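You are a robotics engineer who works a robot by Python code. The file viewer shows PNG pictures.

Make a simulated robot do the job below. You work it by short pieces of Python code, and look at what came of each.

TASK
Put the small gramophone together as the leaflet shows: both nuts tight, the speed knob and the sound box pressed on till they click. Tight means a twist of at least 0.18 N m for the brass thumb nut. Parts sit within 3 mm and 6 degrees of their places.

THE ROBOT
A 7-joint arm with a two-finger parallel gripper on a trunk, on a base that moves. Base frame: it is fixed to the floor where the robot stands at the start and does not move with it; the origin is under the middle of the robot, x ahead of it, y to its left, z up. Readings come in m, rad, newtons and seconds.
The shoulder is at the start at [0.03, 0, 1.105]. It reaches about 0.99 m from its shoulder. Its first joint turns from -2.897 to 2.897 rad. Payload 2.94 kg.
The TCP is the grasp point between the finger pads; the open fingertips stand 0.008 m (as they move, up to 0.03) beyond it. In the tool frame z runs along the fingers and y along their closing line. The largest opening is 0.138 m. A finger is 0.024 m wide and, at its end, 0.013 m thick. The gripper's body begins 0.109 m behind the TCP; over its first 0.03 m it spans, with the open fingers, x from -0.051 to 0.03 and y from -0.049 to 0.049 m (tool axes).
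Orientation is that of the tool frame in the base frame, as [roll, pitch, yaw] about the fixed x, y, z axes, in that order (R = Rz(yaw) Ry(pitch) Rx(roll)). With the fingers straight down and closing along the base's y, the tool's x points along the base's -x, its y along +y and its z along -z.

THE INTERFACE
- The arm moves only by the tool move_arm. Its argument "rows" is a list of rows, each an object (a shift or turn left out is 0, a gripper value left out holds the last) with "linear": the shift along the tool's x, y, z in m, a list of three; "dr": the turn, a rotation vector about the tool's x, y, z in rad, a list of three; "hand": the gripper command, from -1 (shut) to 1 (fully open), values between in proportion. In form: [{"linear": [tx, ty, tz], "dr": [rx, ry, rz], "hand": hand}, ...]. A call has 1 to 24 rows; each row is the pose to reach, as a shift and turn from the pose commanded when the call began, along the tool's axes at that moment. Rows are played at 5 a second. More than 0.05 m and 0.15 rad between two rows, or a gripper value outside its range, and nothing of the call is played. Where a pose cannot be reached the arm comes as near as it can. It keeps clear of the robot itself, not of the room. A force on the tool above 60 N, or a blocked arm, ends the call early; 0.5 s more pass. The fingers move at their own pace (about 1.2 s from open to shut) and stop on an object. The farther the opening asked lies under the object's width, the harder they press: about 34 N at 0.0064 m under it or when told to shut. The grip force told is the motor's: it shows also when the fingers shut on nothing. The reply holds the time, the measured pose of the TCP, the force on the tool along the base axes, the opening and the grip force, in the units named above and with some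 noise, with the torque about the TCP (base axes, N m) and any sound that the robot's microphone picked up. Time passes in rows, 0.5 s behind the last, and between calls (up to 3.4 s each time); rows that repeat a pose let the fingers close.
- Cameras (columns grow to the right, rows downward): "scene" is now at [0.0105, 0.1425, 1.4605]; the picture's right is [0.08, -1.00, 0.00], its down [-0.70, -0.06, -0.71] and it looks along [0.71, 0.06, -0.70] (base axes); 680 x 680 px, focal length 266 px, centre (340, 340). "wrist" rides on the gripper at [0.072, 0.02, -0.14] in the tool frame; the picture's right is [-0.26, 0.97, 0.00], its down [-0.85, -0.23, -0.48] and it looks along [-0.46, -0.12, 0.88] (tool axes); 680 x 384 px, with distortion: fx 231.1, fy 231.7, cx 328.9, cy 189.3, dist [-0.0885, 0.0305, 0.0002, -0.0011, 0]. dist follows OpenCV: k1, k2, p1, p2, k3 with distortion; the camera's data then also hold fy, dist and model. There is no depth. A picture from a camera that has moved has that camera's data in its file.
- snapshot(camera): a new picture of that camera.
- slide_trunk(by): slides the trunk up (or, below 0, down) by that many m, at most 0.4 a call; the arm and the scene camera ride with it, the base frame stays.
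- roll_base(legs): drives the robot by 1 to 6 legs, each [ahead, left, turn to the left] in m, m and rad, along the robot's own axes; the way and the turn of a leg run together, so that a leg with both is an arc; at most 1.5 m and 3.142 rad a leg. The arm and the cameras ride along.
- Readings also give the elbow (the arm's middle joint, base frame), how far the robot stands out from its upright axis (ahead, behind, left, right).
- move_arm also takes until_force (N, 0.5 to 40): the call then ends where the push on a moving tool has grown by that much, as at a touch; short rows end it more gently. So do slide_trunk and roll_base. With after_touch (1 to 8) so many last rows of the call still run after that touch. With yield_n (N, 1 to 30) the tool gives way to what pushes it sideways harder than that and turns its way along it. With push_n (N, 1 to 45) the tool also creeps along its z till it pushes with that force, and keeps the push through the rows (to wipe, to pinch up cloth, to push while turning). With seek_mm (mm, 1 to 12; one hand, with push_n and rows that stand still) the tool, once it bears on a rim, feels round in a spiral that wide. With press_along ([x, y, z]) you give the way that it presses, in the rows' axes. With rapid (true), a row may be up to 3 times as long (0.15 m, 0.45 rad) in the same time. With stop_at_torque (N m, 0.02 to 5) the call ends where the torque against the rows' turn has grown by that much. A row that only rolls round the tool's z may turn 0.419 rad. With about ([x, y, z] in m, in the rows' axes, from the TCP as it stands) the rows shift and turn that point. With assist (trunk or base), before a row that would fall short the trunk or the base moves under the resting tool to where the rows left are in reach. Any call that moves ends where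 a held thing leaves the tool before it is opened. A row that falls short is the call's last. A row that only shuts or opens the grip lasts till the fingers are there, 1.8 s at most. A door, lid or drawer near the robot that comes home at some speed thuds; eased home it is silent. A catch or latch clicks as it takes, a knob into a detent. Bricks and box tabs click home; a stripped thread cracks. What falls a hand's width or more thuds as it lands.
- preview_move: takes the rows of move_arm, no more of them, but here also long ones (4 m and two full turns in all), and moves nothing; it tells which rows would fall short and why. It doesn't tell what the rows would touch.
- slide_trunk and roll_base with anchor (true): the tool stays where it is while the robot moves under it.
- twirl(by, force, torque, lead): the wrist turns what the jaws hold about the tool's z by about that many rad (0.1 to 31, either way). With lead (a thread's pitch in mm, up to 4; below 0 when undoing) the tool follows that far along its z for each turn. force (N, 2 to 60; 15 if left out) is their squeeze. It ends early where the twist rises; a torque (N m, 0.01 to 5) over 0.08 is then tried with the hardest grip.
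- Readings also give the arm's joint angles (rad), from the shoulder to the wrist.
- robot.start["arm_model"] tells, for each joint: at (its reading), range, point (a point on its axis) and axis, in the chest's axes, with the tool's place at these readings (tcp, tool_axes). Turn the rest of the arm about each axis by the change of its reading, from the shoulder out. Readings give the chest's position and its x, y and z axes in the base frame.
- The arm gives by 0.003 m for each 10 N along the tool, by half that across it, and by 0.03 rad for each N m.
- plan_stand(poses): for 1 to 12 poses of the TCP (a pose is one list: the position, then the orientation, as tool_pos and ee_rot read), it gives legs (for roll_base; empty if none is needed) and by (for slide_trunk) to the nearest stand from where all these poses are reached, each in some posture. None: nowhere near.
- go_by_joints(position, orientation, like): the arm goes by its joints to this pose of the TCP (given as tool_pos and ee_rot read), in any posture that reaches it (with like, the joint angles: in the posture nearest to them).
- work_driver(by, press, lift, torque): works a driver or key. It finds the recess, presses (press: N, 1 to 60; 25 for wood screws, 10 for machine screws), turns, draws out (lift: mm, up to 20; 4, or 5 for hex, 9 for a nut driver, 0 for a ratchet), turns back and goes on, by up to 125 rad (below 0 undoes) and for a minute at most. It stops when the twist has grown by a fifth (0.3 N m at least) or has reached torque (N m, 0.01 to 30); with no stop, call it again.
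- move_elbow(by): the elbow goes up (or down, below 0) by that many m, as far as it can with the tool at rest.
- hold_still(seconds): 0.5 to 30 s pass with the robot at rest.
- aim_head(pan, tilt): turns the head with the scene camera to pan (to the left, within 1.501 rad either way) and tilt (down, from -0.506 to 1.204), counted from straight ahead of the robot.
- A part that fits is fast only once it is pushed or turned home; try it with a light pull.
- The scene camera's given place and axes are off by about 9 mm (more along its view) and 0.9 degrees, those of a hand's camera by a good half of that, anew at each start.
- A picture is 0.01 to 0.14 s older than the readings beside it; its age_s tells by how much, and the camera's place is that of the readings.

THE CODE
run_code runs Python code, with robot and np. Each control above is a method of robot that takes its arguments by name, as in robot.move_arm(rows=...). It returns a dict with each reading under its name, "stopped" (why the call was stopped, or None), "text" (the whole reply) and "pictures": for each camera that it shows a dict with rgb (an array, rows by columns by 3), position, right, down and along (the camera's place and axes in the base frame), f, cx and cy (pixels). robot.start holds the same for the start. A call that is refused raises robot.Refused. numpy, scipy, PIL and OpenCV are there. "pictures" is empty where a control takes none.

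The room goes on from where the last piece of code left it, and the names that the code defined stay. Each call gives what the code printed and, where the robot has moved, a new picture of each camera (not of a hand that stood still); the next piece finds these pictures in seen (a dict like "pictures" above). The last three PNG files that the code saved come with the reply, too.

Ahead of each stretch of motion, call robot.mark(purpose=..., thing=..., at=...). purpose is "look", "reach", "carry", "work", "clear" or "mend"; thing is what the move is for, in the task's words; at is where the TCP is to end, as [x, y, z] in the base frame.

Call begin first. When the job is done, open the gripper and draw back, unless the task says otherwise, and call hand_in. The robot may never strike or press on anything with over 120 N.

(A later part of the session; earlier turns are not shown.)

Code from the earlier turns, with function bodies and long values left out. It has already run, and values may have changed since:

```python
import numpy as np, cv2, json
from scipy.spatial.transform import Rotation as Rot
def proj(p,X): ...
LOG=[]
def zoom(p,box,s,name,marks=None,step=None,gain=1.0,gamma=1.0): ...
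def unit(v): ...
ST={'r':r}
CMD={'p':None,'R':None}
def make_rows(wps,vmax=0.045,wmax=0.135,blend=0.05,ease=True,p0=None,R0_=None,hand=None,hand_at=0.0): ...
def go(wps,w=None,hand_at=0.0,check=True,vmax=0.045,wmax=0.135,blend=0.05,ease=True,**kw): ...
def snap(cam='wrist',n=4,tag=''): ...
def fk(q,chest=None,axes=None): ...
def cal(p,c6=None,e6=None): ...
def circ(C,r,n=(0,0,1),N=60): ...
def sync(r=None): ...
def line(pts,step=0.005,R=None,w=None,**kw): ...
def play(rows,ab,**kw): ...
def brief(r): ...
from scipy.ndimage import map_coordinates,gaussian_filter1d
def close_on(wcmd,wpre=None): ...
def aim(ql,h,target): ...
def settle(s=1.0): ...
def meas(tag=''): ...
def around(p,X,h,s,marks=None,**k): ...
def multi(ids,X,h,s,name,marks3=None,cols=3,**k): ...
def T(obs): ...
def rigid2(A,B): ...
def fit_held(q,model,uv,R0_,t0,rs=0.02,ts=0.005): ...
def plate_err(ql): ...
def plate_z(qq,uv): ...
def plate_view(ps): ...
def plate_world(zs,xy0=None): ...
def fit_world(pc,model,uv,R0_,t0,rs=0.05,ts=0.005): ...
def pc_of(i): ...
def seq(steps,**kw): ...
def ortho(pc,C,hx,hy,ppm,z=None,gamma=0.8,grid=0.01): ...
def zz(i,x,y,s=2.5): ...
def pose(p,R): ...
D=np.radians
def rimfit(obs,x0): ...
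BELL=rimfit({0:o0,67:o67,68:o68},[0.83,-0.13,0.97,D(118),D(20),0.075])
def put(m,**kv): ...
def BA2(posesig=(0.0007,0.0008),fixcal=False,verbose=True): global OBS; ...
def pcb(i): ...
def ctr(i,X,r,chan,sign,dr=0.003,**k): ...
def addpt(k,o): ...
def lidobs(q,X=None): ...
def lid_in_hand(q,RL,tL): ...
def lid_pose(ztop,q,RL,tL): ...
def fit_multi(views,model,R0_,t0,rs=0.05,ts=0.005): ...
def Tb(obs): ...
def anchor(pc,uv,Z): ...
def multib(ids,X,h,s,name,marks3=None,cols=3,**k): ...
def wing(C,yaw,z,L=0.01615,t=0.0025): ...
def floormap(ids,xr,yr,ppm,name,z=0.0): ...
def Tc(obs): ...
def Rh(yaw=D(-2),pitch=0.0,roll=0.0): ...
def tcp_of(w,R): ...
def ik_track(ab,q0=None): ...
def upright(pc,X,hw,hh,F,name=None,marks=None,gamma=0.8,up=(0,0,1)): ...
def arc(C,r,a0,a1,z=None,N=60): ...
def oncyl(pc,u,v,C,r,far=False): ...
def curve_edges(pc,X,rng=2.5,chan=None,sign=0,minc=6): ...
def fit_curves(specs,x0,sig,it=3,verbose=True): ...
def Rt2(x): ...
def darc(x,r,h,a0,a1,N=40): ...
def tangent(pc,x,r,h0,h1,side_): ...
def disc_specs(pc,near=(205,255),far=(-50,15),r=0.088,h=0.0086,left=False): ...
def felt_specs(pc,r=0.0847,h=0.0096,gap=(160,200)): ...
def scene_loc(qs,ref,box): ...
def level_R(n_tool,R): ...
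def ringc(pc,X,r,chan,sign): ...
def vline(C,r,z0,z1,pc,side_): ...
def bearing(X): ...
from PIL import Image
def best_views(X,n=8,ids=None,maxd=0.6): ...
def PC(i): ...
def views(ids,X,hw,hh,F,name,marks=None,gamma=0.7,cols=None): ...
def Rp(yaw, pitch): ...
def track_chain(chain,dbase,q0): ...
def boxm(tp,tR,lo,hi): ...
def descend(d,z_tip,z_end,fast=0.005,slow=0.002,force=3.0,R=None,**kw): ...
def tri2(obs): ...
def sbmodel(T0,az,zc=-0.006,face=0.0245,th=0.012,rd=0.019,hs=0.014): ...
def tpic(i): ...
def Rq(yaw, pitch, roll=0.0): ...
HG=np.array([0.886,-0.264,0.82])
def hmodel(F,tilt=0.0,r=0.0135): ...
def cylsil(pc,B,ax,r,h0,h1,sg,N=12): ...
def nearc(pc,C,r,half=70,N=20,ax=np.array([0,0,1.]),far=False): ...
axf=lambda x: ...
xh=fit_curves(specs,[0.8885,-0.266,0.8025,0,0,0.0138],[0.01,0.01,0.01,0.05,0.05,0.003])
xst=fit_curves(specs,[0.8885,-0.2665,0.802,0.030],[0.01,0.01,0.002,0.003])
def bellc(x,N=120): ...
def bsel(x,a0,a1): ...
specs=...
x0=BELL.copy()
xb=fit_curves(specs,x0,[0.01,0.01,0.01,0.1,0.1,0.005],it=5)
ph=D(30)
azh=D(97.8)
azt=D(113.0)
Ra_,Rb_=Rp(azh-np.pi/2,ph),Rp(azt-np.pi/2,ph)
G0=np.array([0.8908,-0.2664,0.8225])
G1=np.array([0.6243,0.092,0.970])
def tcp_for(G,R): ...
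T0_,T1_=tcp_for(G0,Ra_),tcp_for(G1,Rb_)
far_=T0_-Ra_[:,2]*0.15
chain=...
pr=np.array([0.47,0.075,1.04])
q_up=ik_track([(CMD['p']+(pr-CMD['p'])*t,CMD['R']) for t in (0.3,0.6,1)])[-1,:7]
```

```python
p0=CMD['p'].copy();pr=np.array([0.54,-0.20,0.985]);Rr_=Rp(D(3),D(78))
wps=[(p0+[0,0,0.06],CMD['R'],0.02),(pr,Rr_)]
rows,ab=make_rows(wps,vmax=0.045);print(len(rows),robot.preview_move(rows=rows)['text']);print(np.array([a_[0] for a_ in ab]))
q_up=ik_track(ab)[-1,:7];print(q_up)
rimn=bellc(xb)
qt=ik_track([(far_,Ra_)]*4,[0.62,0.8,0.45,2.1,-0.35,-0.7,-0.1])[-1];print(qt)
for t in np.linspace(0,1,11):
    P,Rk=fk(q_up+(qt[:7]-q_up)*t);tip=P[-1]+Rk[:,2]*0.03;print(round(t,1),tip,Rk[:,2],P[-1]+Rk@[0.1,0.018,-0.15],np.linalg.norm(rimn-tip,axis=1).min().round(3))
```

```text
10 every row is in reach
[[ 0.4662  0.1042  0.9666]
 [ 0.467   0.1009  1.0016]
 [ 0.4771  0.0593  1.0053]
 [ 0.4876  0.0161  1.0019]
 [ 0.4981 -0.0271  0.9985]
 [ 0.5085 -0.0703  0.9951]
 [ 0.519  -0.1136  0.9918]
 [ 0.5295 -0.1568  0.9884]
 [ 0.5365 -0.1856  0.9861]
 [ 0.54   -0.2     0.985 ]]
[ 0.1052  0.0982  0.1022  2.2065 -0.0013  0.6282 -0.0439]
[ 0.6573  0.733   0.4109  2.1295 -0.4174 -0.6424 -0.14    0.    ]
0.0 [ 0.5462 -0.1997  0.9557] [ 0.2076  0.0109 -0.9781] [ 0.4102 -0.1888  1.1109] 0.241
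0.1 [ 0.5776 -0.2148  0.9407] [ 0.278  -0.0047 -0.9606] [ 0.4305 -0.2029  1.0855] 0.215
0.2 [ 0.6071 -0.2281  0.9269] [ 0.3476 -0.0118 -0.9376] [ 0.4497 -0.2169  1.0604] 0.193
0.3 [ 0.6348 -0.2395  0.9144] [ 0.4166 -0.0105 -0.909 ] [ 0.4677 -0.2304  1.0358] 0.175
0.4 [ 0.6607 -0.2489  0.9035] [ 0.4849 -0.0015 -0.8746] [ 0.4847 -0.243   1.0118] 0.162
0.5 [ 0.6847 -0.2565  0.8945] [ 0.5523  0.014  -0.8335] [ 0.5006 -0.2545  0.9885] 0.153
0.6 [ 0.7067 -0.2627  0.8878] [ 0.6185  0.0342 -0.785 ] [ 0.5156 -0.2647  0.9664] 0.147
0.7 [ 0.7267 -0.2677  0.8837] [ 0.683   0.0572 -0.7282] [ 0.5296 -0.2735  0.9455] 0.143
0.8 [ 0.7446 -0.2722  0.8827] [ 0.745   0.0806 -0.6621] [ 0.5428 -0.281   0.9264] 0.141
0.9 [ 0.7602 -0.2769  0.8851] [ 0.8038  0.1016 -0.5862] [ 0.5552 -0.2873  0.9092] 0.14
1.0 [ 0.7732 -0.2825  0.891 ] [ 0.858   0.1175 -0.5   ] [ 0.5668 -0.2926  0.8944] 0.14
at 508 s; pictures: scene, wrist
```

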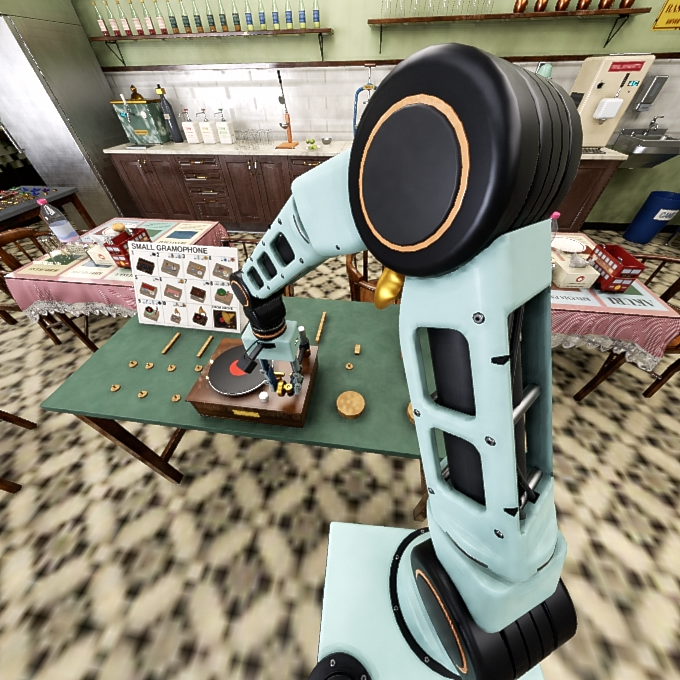

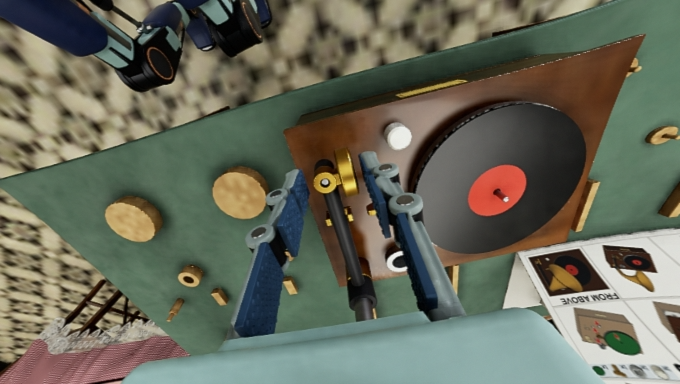

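```python
r=play(rows,ab)
robot.mark(purpose="reach",thing="horn",at=T0_.tolist())
q_up=np.array(r['joint angles'])
tips=np.array([ (lambda P,Rk:P[-1]+Rk[:,2]*0.03)(*fk(q_up+(qt[:7]-q_up)*t)) for t in np.linspace(0,1,21)])
print(tips[:,2].min(),tips[:,1].max(),tips[:,0].max());assert tips[:,2].min()>0.87 and tips[:,1].max()<-0.15 and tips[:,0].max()<0.79
r=robot.go_by_joints(position=[float(x) for x in far_],orientation=Rot.from_matrix(Ra_).as_euler('xyz').tolist(),like=qt[:7].tolist());ST['r']=r;brief(r);sync()
q=meas('horn-far');pc=cal(q);print(q['id'])
s_=snap('scene',6,'horn-far');print(len(LOG)-1)
Image.fromarray(q['rgb']).resize((1700,960),Image.LANCZOS).save('a.png')
```

```text
tool_pos=[0.5399, -0.1991, 0.9829] | ee_rot=[3.14, 0.208, -3.092] | ft_force=[-0.4, -0.5, -0.4] | torque=[-0.03, 0.03, -0.05] | gripper_width=0.0461 | grip_force=0.1 | joint angles=[0.086, 0.098, 0.084, 2.211, 0.003, 0.625, -0.044]
0.8819277860158597 -0.19871633048697288 0.7732253211046547
tool_pos=[0.7464, -0.2863, 0.9067] | ee_rot=[-3.135, 1.047, -2.999] | ft_force=[0.5, -0.3, -0.1] | torque=[-0.02, -0.02, 0.02] | gripper_width=0.0461 | grip_force=0.0 | joint angles=[0.639, 0.723, 0.384, 2.135, -0.431, -0.653, -0.119]
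pic 164 at [ 0.7475 -0.2868  0.9064] | minus old cmd: pic [ 1.4 -0.1 -0.5] read [-1.4  0.1  0.5] fk [-1.2 -1.5  0.8] rot [0. 0. 0.] tilt [858.  116.4]
164
165
at 512 s; pictures: scene, wrist, a.png
```

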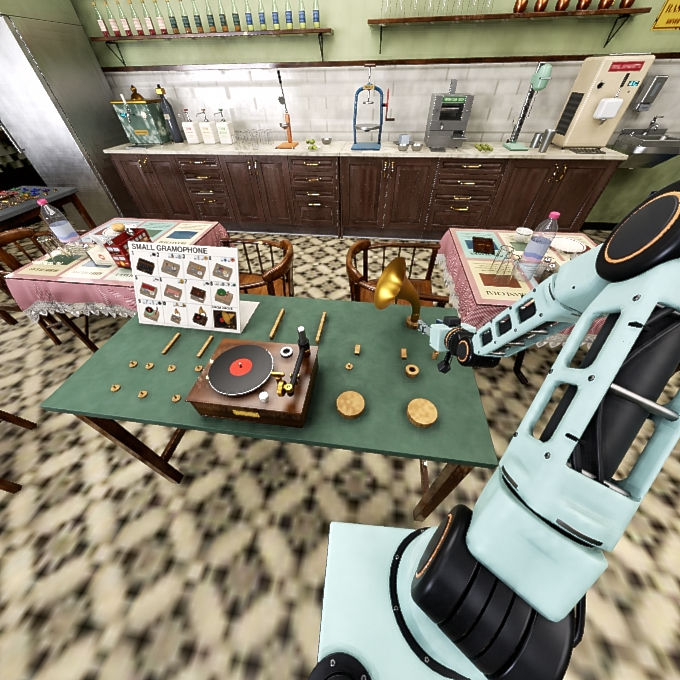

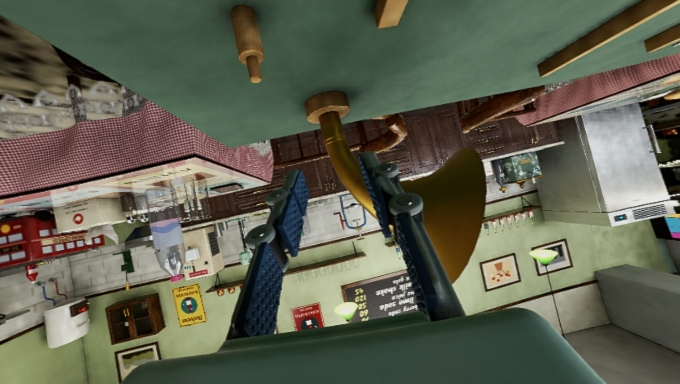

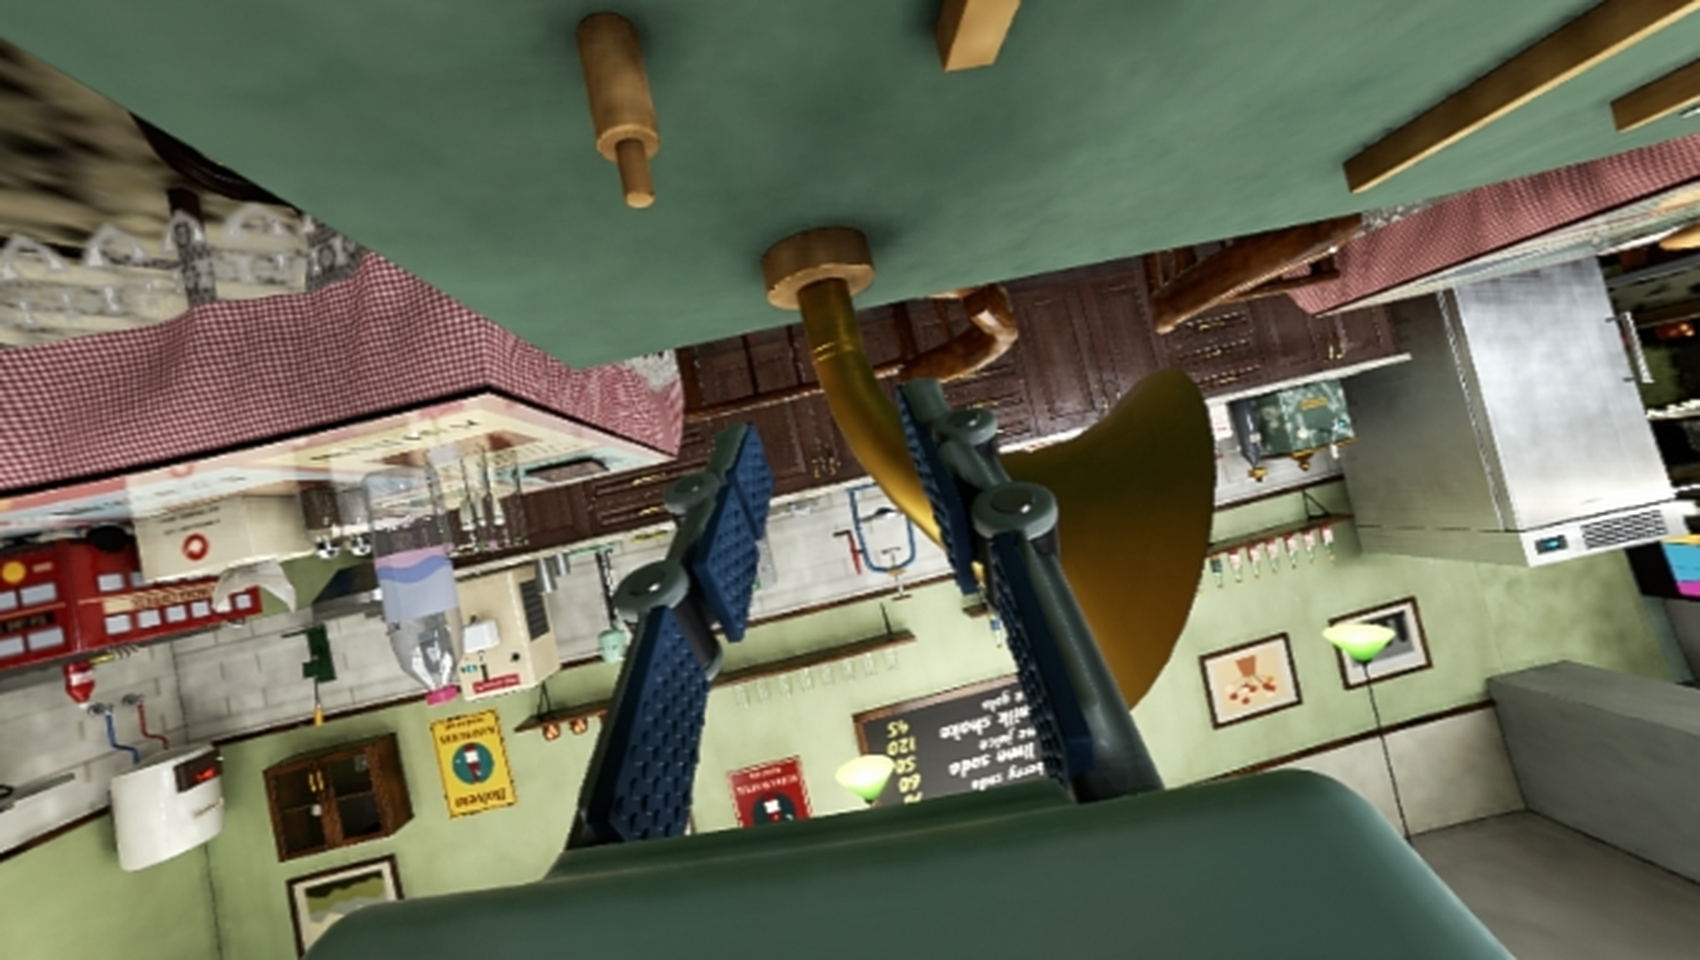

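```python
near_=T0_-Ra_[:,2]*0.04
r=go([(near_,Ra_)],vmax=0.022)
q=meas('horn-near');pc=cal(q);print(q['id'])
def sleeve_specs(p,h1=0.034,bottom=True):
    S_=[(p,lambda x:cylsil(p,x[:3],axf(x),x[5],0.003,h1,1),{},0.4),(p,lambda x:cylsil(p,x[:3],axf(x),x[5],0.003,h1,-1),{},0.4)]
    if bottom: S_.append((p,lambda x:nearc(p,x[:3],x[5],ax=axf(x)),{},0.4))
    return S_
xh2=fit_curves(sleeve_specs(pc),xh,[0.002,0.003,0.002,0.003,0.03,0.0002])
def hm(x): return [circ(x[:3],x[5],axf(x)),circ(x[:3]+axf(x)*0.038,x[5],axf(x))]
pk=views([q['id']],HG+[0.005,0,0.01],0.06,0.045,11000,'a.png',gamma=0.55,marks=hm(xh2)+[circ(xst[:3],xst[3])])
print(q['tR'].T@(xh2[:3]+axf(xh2)*0.022-q['tp']))
```

```text
tool_pos=[0.8427, -0.2725, 0.8493] | ee_rot=[3.137, 1.048, -3.012] | ft_force=[0.4, 0.2, -0.6] | torque=[0.02, 0.01, -0.02] | gripper_width=0.0461 | grip_force=0.1 | joint angles=[0.496, 0.977, 0.354, 1.778, -0.375, -0.555, -0.141]
pic 166 at [ 0.8422 -0.2728  0.8503] | minus old cmd: pic [ 1.1 -0.3 -1.3] read [ 0.8  0.6 -1.7] fk [-0.3  1.1 -0.1] rot [ 2.4  0.5 -0.5] tilt [857.8 118.4]
166
fit [ 0.8919 -0.267   0.8001  0.0008  0.0212  0.0139] +- [ 2.24  0.24  0.58  2.99 10.05  0.18] [(12, 0.14, 0.66), (12, 0.04, 0.4), (20, -0.01, 0.14)]
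[-0.0006 -0.0005  0.0575]
at 514 s; pictures: scene, wrist, a.png
```

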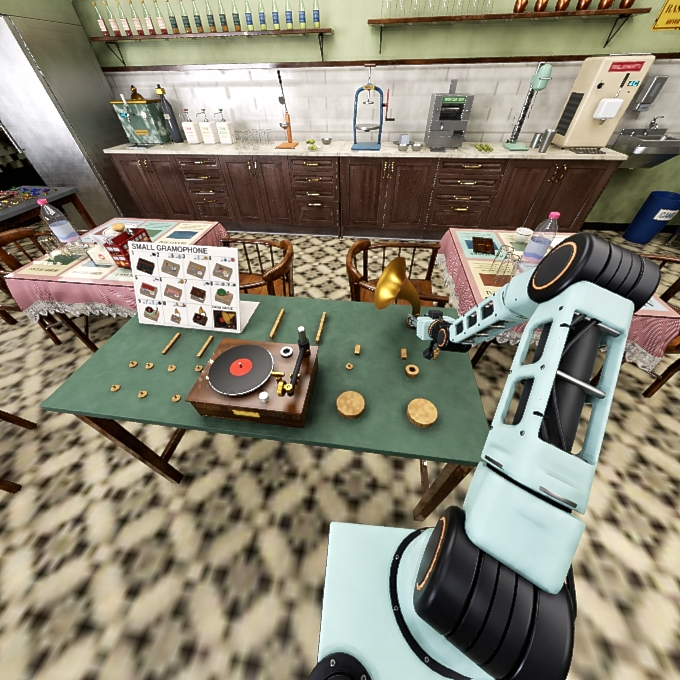

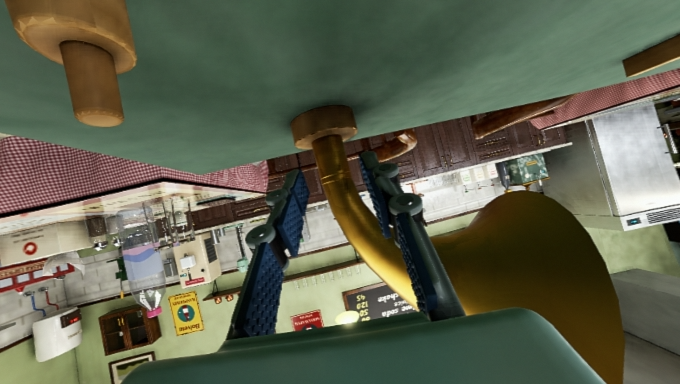

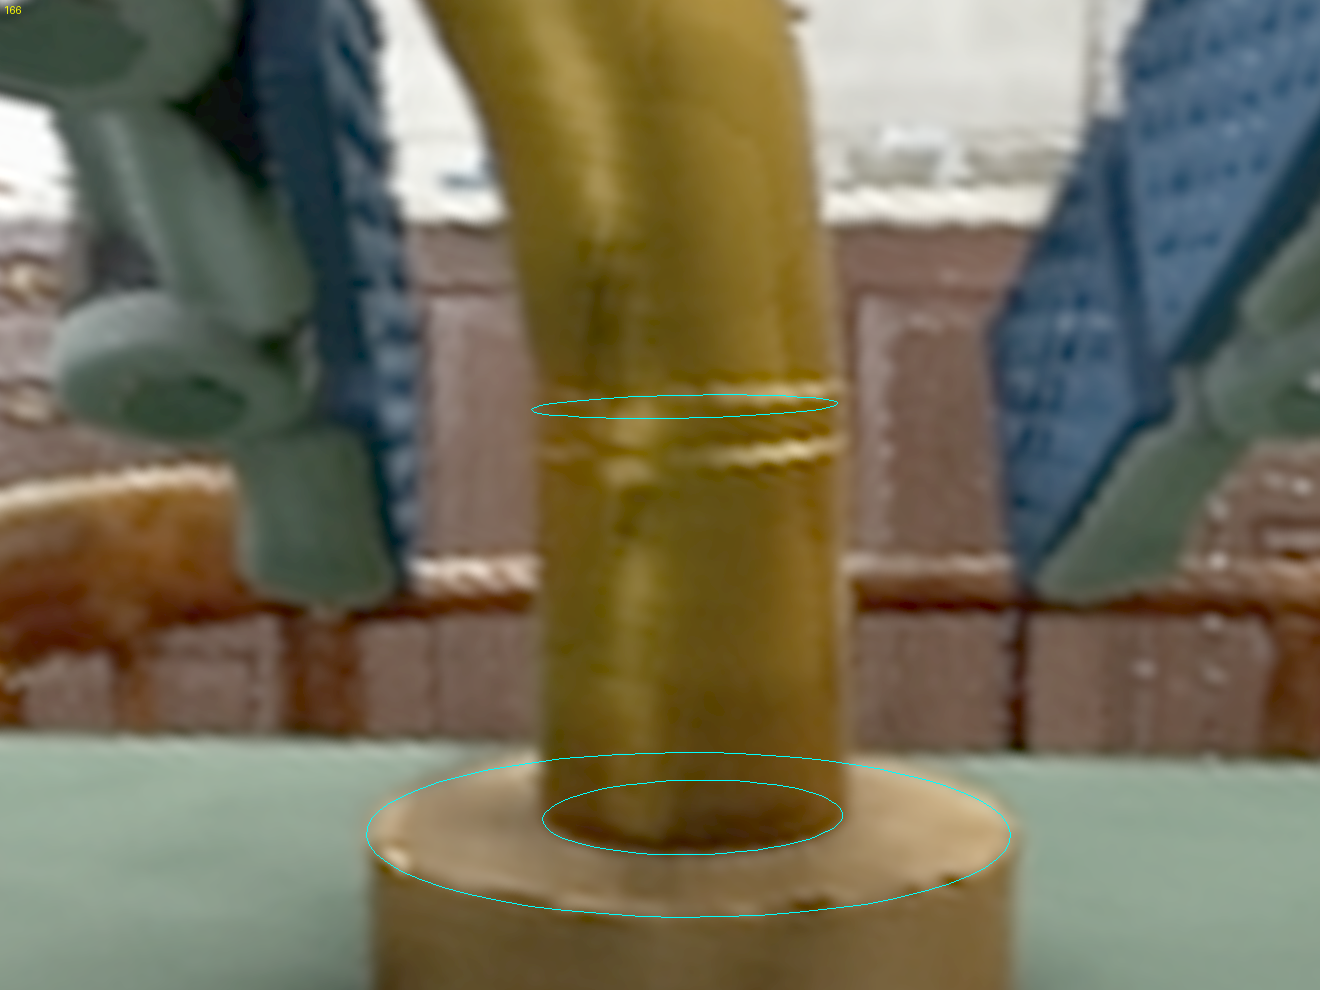

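```python
hdg=np.array([np.cos(azh-np.pi/2),np.sin(azh-np.pi/2),0])
Rg=Rot.from_rotvec(hdg*D(1.0)).as_matrix()@Ra_
Gm=np.array([0.8912,-0.2668,0.8215]);Gm[:2]+=(xh2[:2]-Gm[:2]+axf(xh2)[:2]*0.0215)@np.outer([-hdg[1],hdg[0]],[-hdg[1],hdg[0]])
tg=CMD['p']+(tcp_for(Gm,Rg)-q['tp']);print(Gm,tg)
r=line([tg-CMD['p']],step=0.005,R=Rg,until_force=3.5)
q=meas('horn-around');pc=cal(q);print(q['id'])
xh3=fit_curves(sleeve_specs(pc),np.r_[0.8912,xh2[1:]],[0.001,0.003,0.002,0.003,0.03,0.0002])
h_=q['tR'].T@(xh3[:3]+axf(xh3)*0.0212-q['tp']);print(h_)
q_open=q
if abs(h_[1])<0.0015 and not r['stopped']:
    r=close_on(0.0205,0.034)
    qg=meas('horn-grip');pcg=cal(qg);print(qg['id'])
    s_=snap('scene',6,'horn-grip');print(len(LOG)-1)
    pk=views([q['id'],qg['id']],HG+[0.005,0,0.01],0.045,0.045,10000,'a.png',gamma=0.55,marks=hm(xh3))
```

```text
[ 0.8912 -0.2666  0.8215] [ 0.8766 -0.2688  0.83  ]
tool_pos=[0.876, -0.2679, 0.8307] | ee_rot=[3.102, 1.05, -3.04] | ft_force=[0.7, 0.1, 0.5] | torque=[0.01, 0.04, 0.01] | gripper_width=0.0461 | grip_force=0.1 | joint angles=[0.471, 1.075, 0.365, 1.625, -0.396, -0.496, -0.12]
pic 167 at [ 0.8766 -0.2687  0.8306] | minus old cmd: pic [ 1.1 -0.6  0.7] read [-0.6  0.9  0.7] fk [-0.7  0.1  1.5] rot [ 3.2 -1.   0.4] tilt [857.3 128.1]
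167
fit [ 0.8908 -0.2669  0.8002  0.0005  0.0137  0.0142] +- [1.08 0.17 0.23 3.01 7.44 0.11] [(12, -0.0, 0.39), (12, 0.13, 0.33), (14, 0.02, 0.4)]
[ 0.0008 -0.0001  0.0171]
tool_pos=[0.8761, -0.2683, 0.8305] | ee_rot=[3.11, 1.05, -3.034] | ft_force=[0.0, 0.0, 0.4] | torque=[-0.12, -0.05, 0.01] | gripper_width=0.0287 | grip_force=28.0 | joint angles=[0.468, 1.075, 0.363, 1.625, -0.393, -0.496, -0.124]
   >> mean force: [0.25, -0.21, 0.01]
pic 168 at [ 0.8766 -0.2687  0.8306] | minus old cmd: pic [ 1.3 -1.1 -0.1] read [-0.5  0.4 -0.1] fk [-0.6  0.7  0.3] rot [-1.6 -0.5  0.4] tilt [857.1 126.3]
168
169
at 518 s; pictures: scene, wrist, a.png
```

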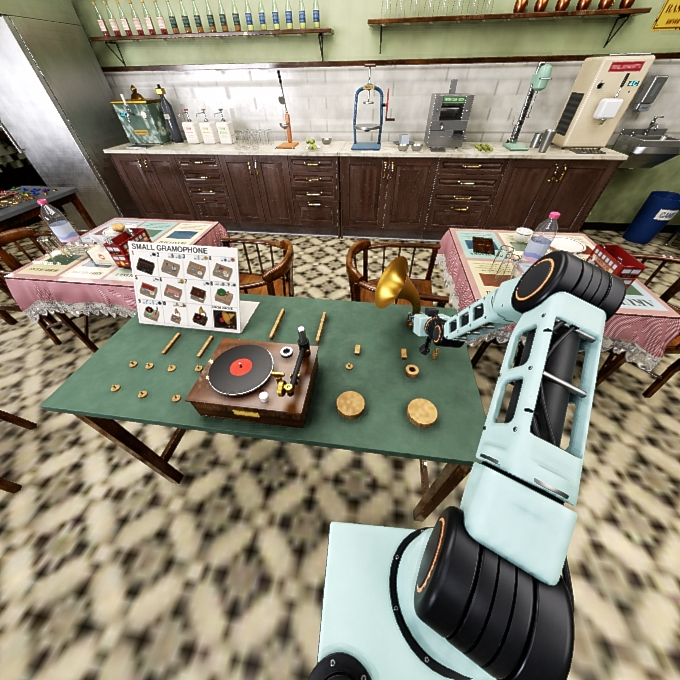

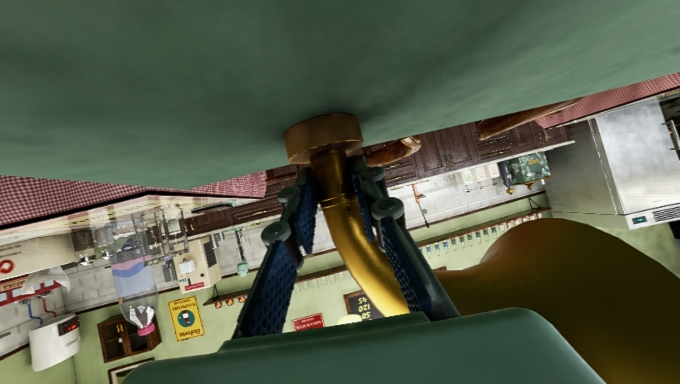

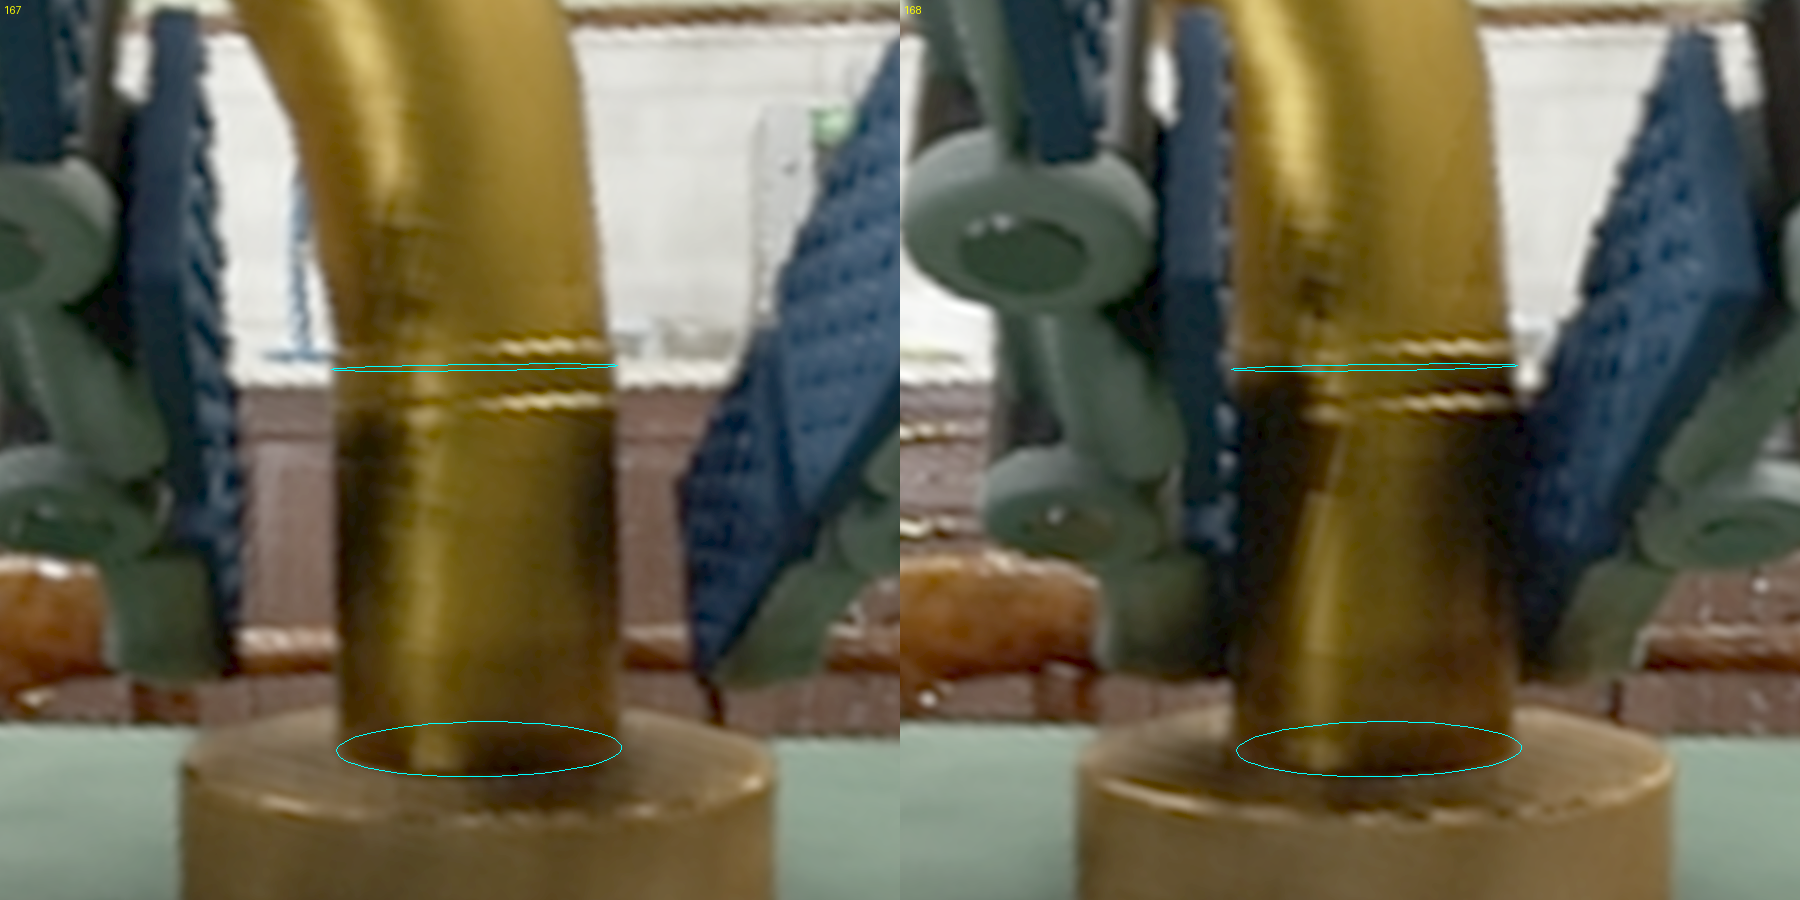

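```python
robot.mark(purpose="carry",thing="horn",at=T1_.tolist())
r=line([[0,0,0.018]],step=0.003,until_force=7)
q=meas('horn-lift1');pc=cal(q);print(q['id'])
s_=snap('scene',6,'horn-lift1');print(len(LOG)-1)
def hornmask(p):
    im=p['rgb'].astype(float);return ((im[...,0]-im[...,2])>0.55*im[...,0])&(im[...,0]>25)&(im[...,1]>0.5*im[...,0])
def overlay(p1,p2,box,s,name):
    im=np.array(zoom(p2,box,s,None,gamma=0.6));g=np.array(zoom(p1,box,s,None,gamma=0.6))
    out=np.stack([g.mean(2),im.mean(2),im.mean(2)],2).astype(np.uint8);Image.fromarray(out).save(name)
overlay(qg,q,(270,100,680,384),4.4,'a.png')
pk=views([q['id']],HG+[0.005,0,0.01],0.045,0.045,10000,'b.png',gamma=0.55)
```

```text
tool_pos=[0.8767, -0.2678, 0.8482] | ee_rot=[3.104, 1.047, -3.038] | ft_force=[0.7, -0.4, -2.0] | torque=[-0.08, 0.05, -0.01] | gripper_width=0.0287 | grip_force=27.4 | joint angles=[0.476, 1.035, 0.372, 1.641, -0.394, -0.471, -0.113]
pic 170 at [ 0.8768 -0.2686  0.8483] | minus old cmd: pic [ 1.  -0.1 -1.2] read [ 0.1  0.9 -0.4] fk [-0.3 -0.4 -0. ] rot [-0.8  2.   1.1] tilt [855.9 127.1]
170
171
at 519 s; pictures: scene, wrist, a.png, b.png
```

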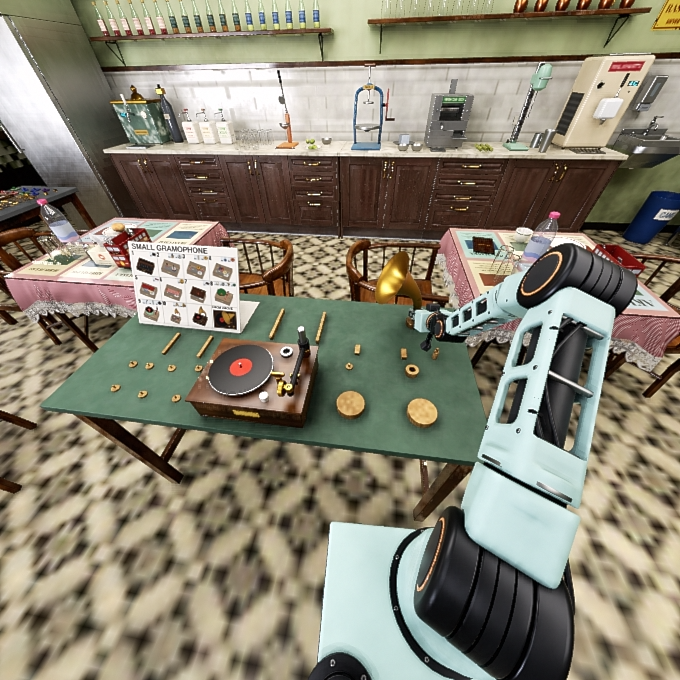

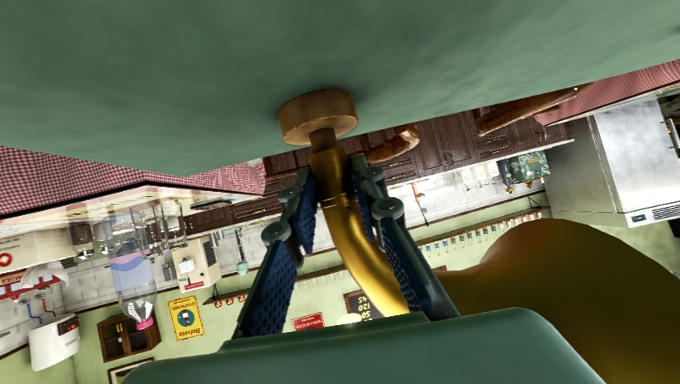

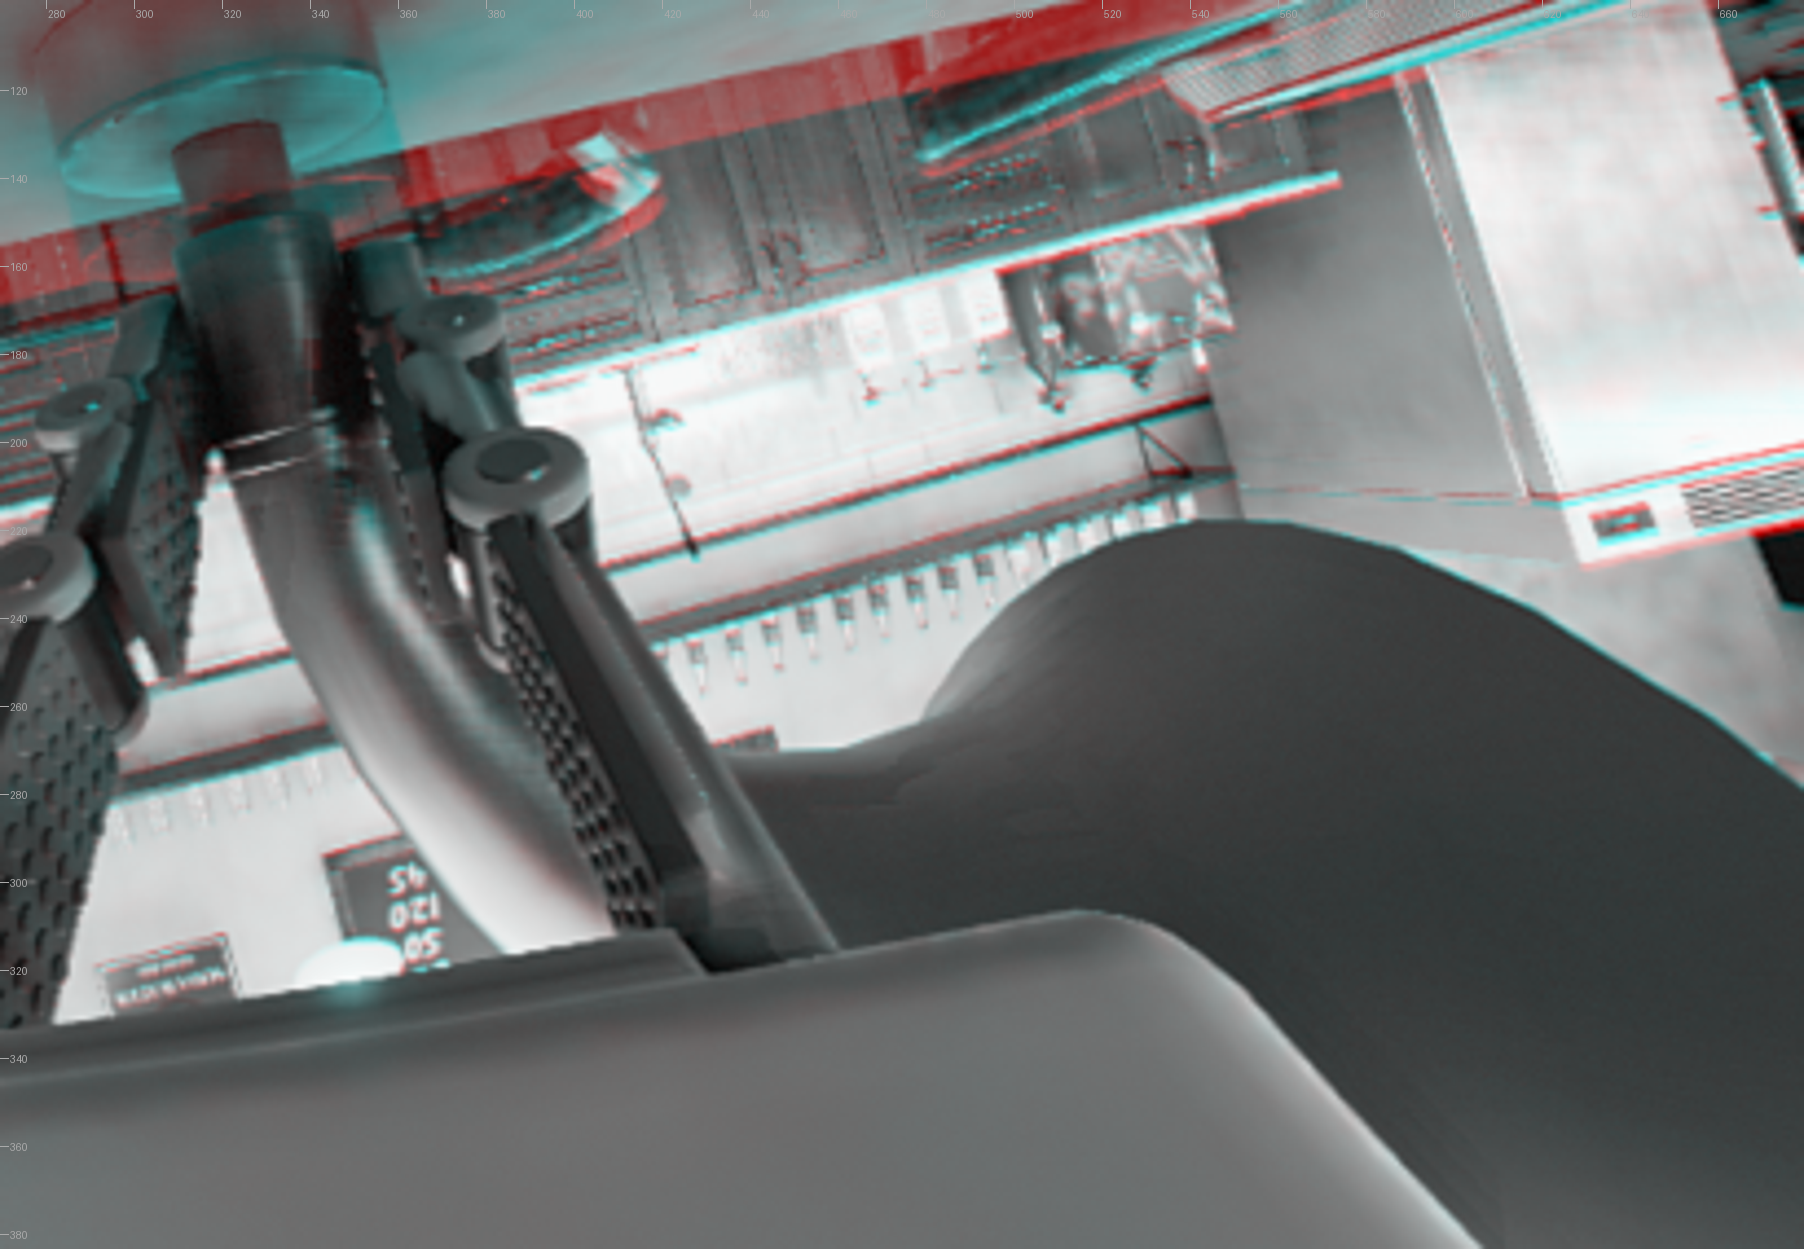

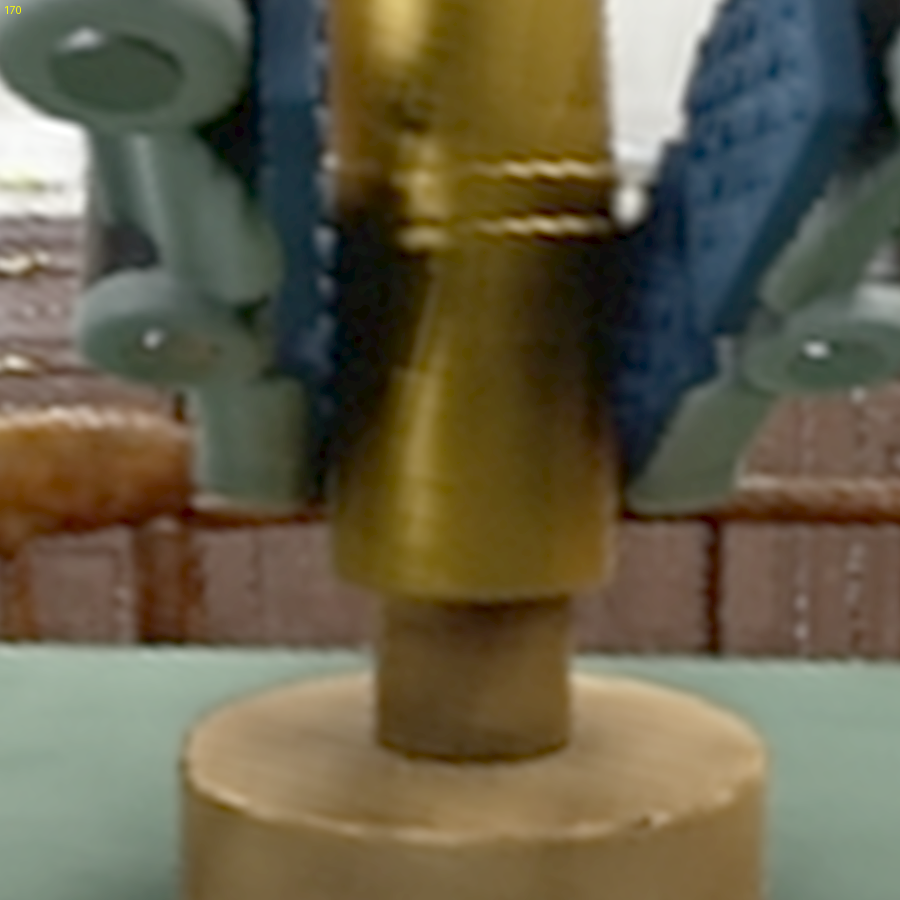

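```python
def bell_edge(p):
    im=p['rgb'].astype(float).mean(2);out=[]
    for u in (455,500,550,600,640,670):
        v0={455:270,500:237,550:217,600:229,640:251,670:272}[u]
        col=im[v0-14:v0+15,u-2:u+3].mean(1);g=-np.gradient(gaussian_filter1d(col,0.8));i=g[1:-1].argmax()+1
        o=0.5*(g[i-1]-g[i+1])/(g[i-1]-2*g[i]+g[i+1]);out.append(v0-14+i+o)
    return np.round(out,2)
print('open',bell_edge(q_open));print('grip',bell_edge(qg));print('lift',bell_edge(q))
r=settle(3.0)
q=meas('horn-hold');print('hold',bell_edge(q),r['torque'])
```

```text
open [266.65 231.94 211.25 221.37 241.29 259.87]
grip [269.84 235.26 217.46 229.43 250.98 270.96]
lift [270.12 235.59 217.81 230.15 251.62 272.47]
settled by [ 0.1 -0.1 -0.2] force [-0.2, 0.1, -1.8] [0.1, 0.0, -2.07]
pic 172 at [ 0.8769 -0.2684  0.8481] | minus old cmd: pic [ 0.9 -0.3 -1. ] read [ 0.   0.7 -0.3] fk [-0.5  0.4  0.3] rot [-1.3  1.   0.3] tilt [856.1 126.4]
hold [270.12 235.69 217.94 230.17 251.75 272.41] [-0.08, -0.01, -0.04]
at 522 s; pictures: scene, wrist
```

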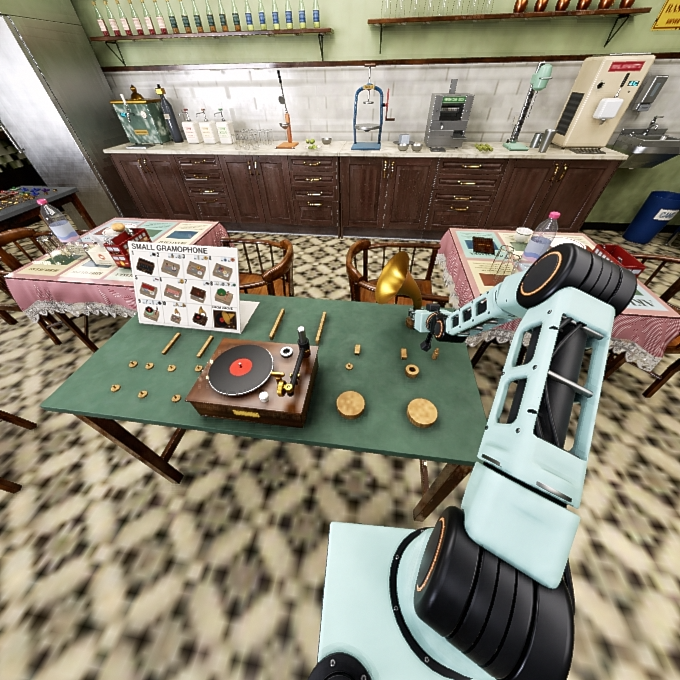

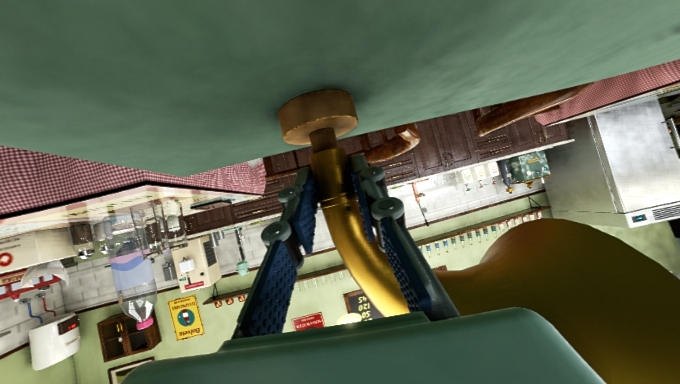

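```python
s_=snap('scene',6,'horn-hold');sid=len(LOG)-1
p167=cal(LOG[167]);p172=cal(q)
# refine the rim as seen from the grasp pose, before the jaws shut
def vis_idx(p,x,umin=505,umax=676):
    P=bellc(x,240);uv=proj(p,P);dd=np.linalg.norm(P-p['position'],axis=1)
    return P,uv,dd
P,uv,dd=vis_idx(p167,xb)
zoom(p167,(430,180,680,384),7,'a.png',marks=[uv[(uv[:,0]<690)&(uv[:,1]<400)&(uv[:,0]>400)&(dd<0.26)]],gamma=0.6)
print([(k*1.5,np.round(uv[k]).tolist()) for k in range(0,240,8) if 400<uv[k,0]<700 and uv[k,1]<400])
```

```text
[(120.0, [475.0, 384.0]), (132.0, [470.0, 360.0]), (144.0, [468.0, 339.0]), (156.0, [468.0, 319.0]), (168.0, [470.0, 301.0]), (180.0, [474.0, 284.0]), (192.0, [479.0, 269.0]), (204.0, [486.0, 254.0]), (216.0, [494.0, 241.0]), (228.0, [505.0, 230.0]), (240.0, [518.0, 221.0]), (252.0, [535.0, 214.0]), (264.0, [554.0, 212.0]), (276.0, [579.0, 215.0]), (288.0, [610.0, 225.0]), (300.0, [650.0, 246.0])]
at 522 s; pictures: a.png
```

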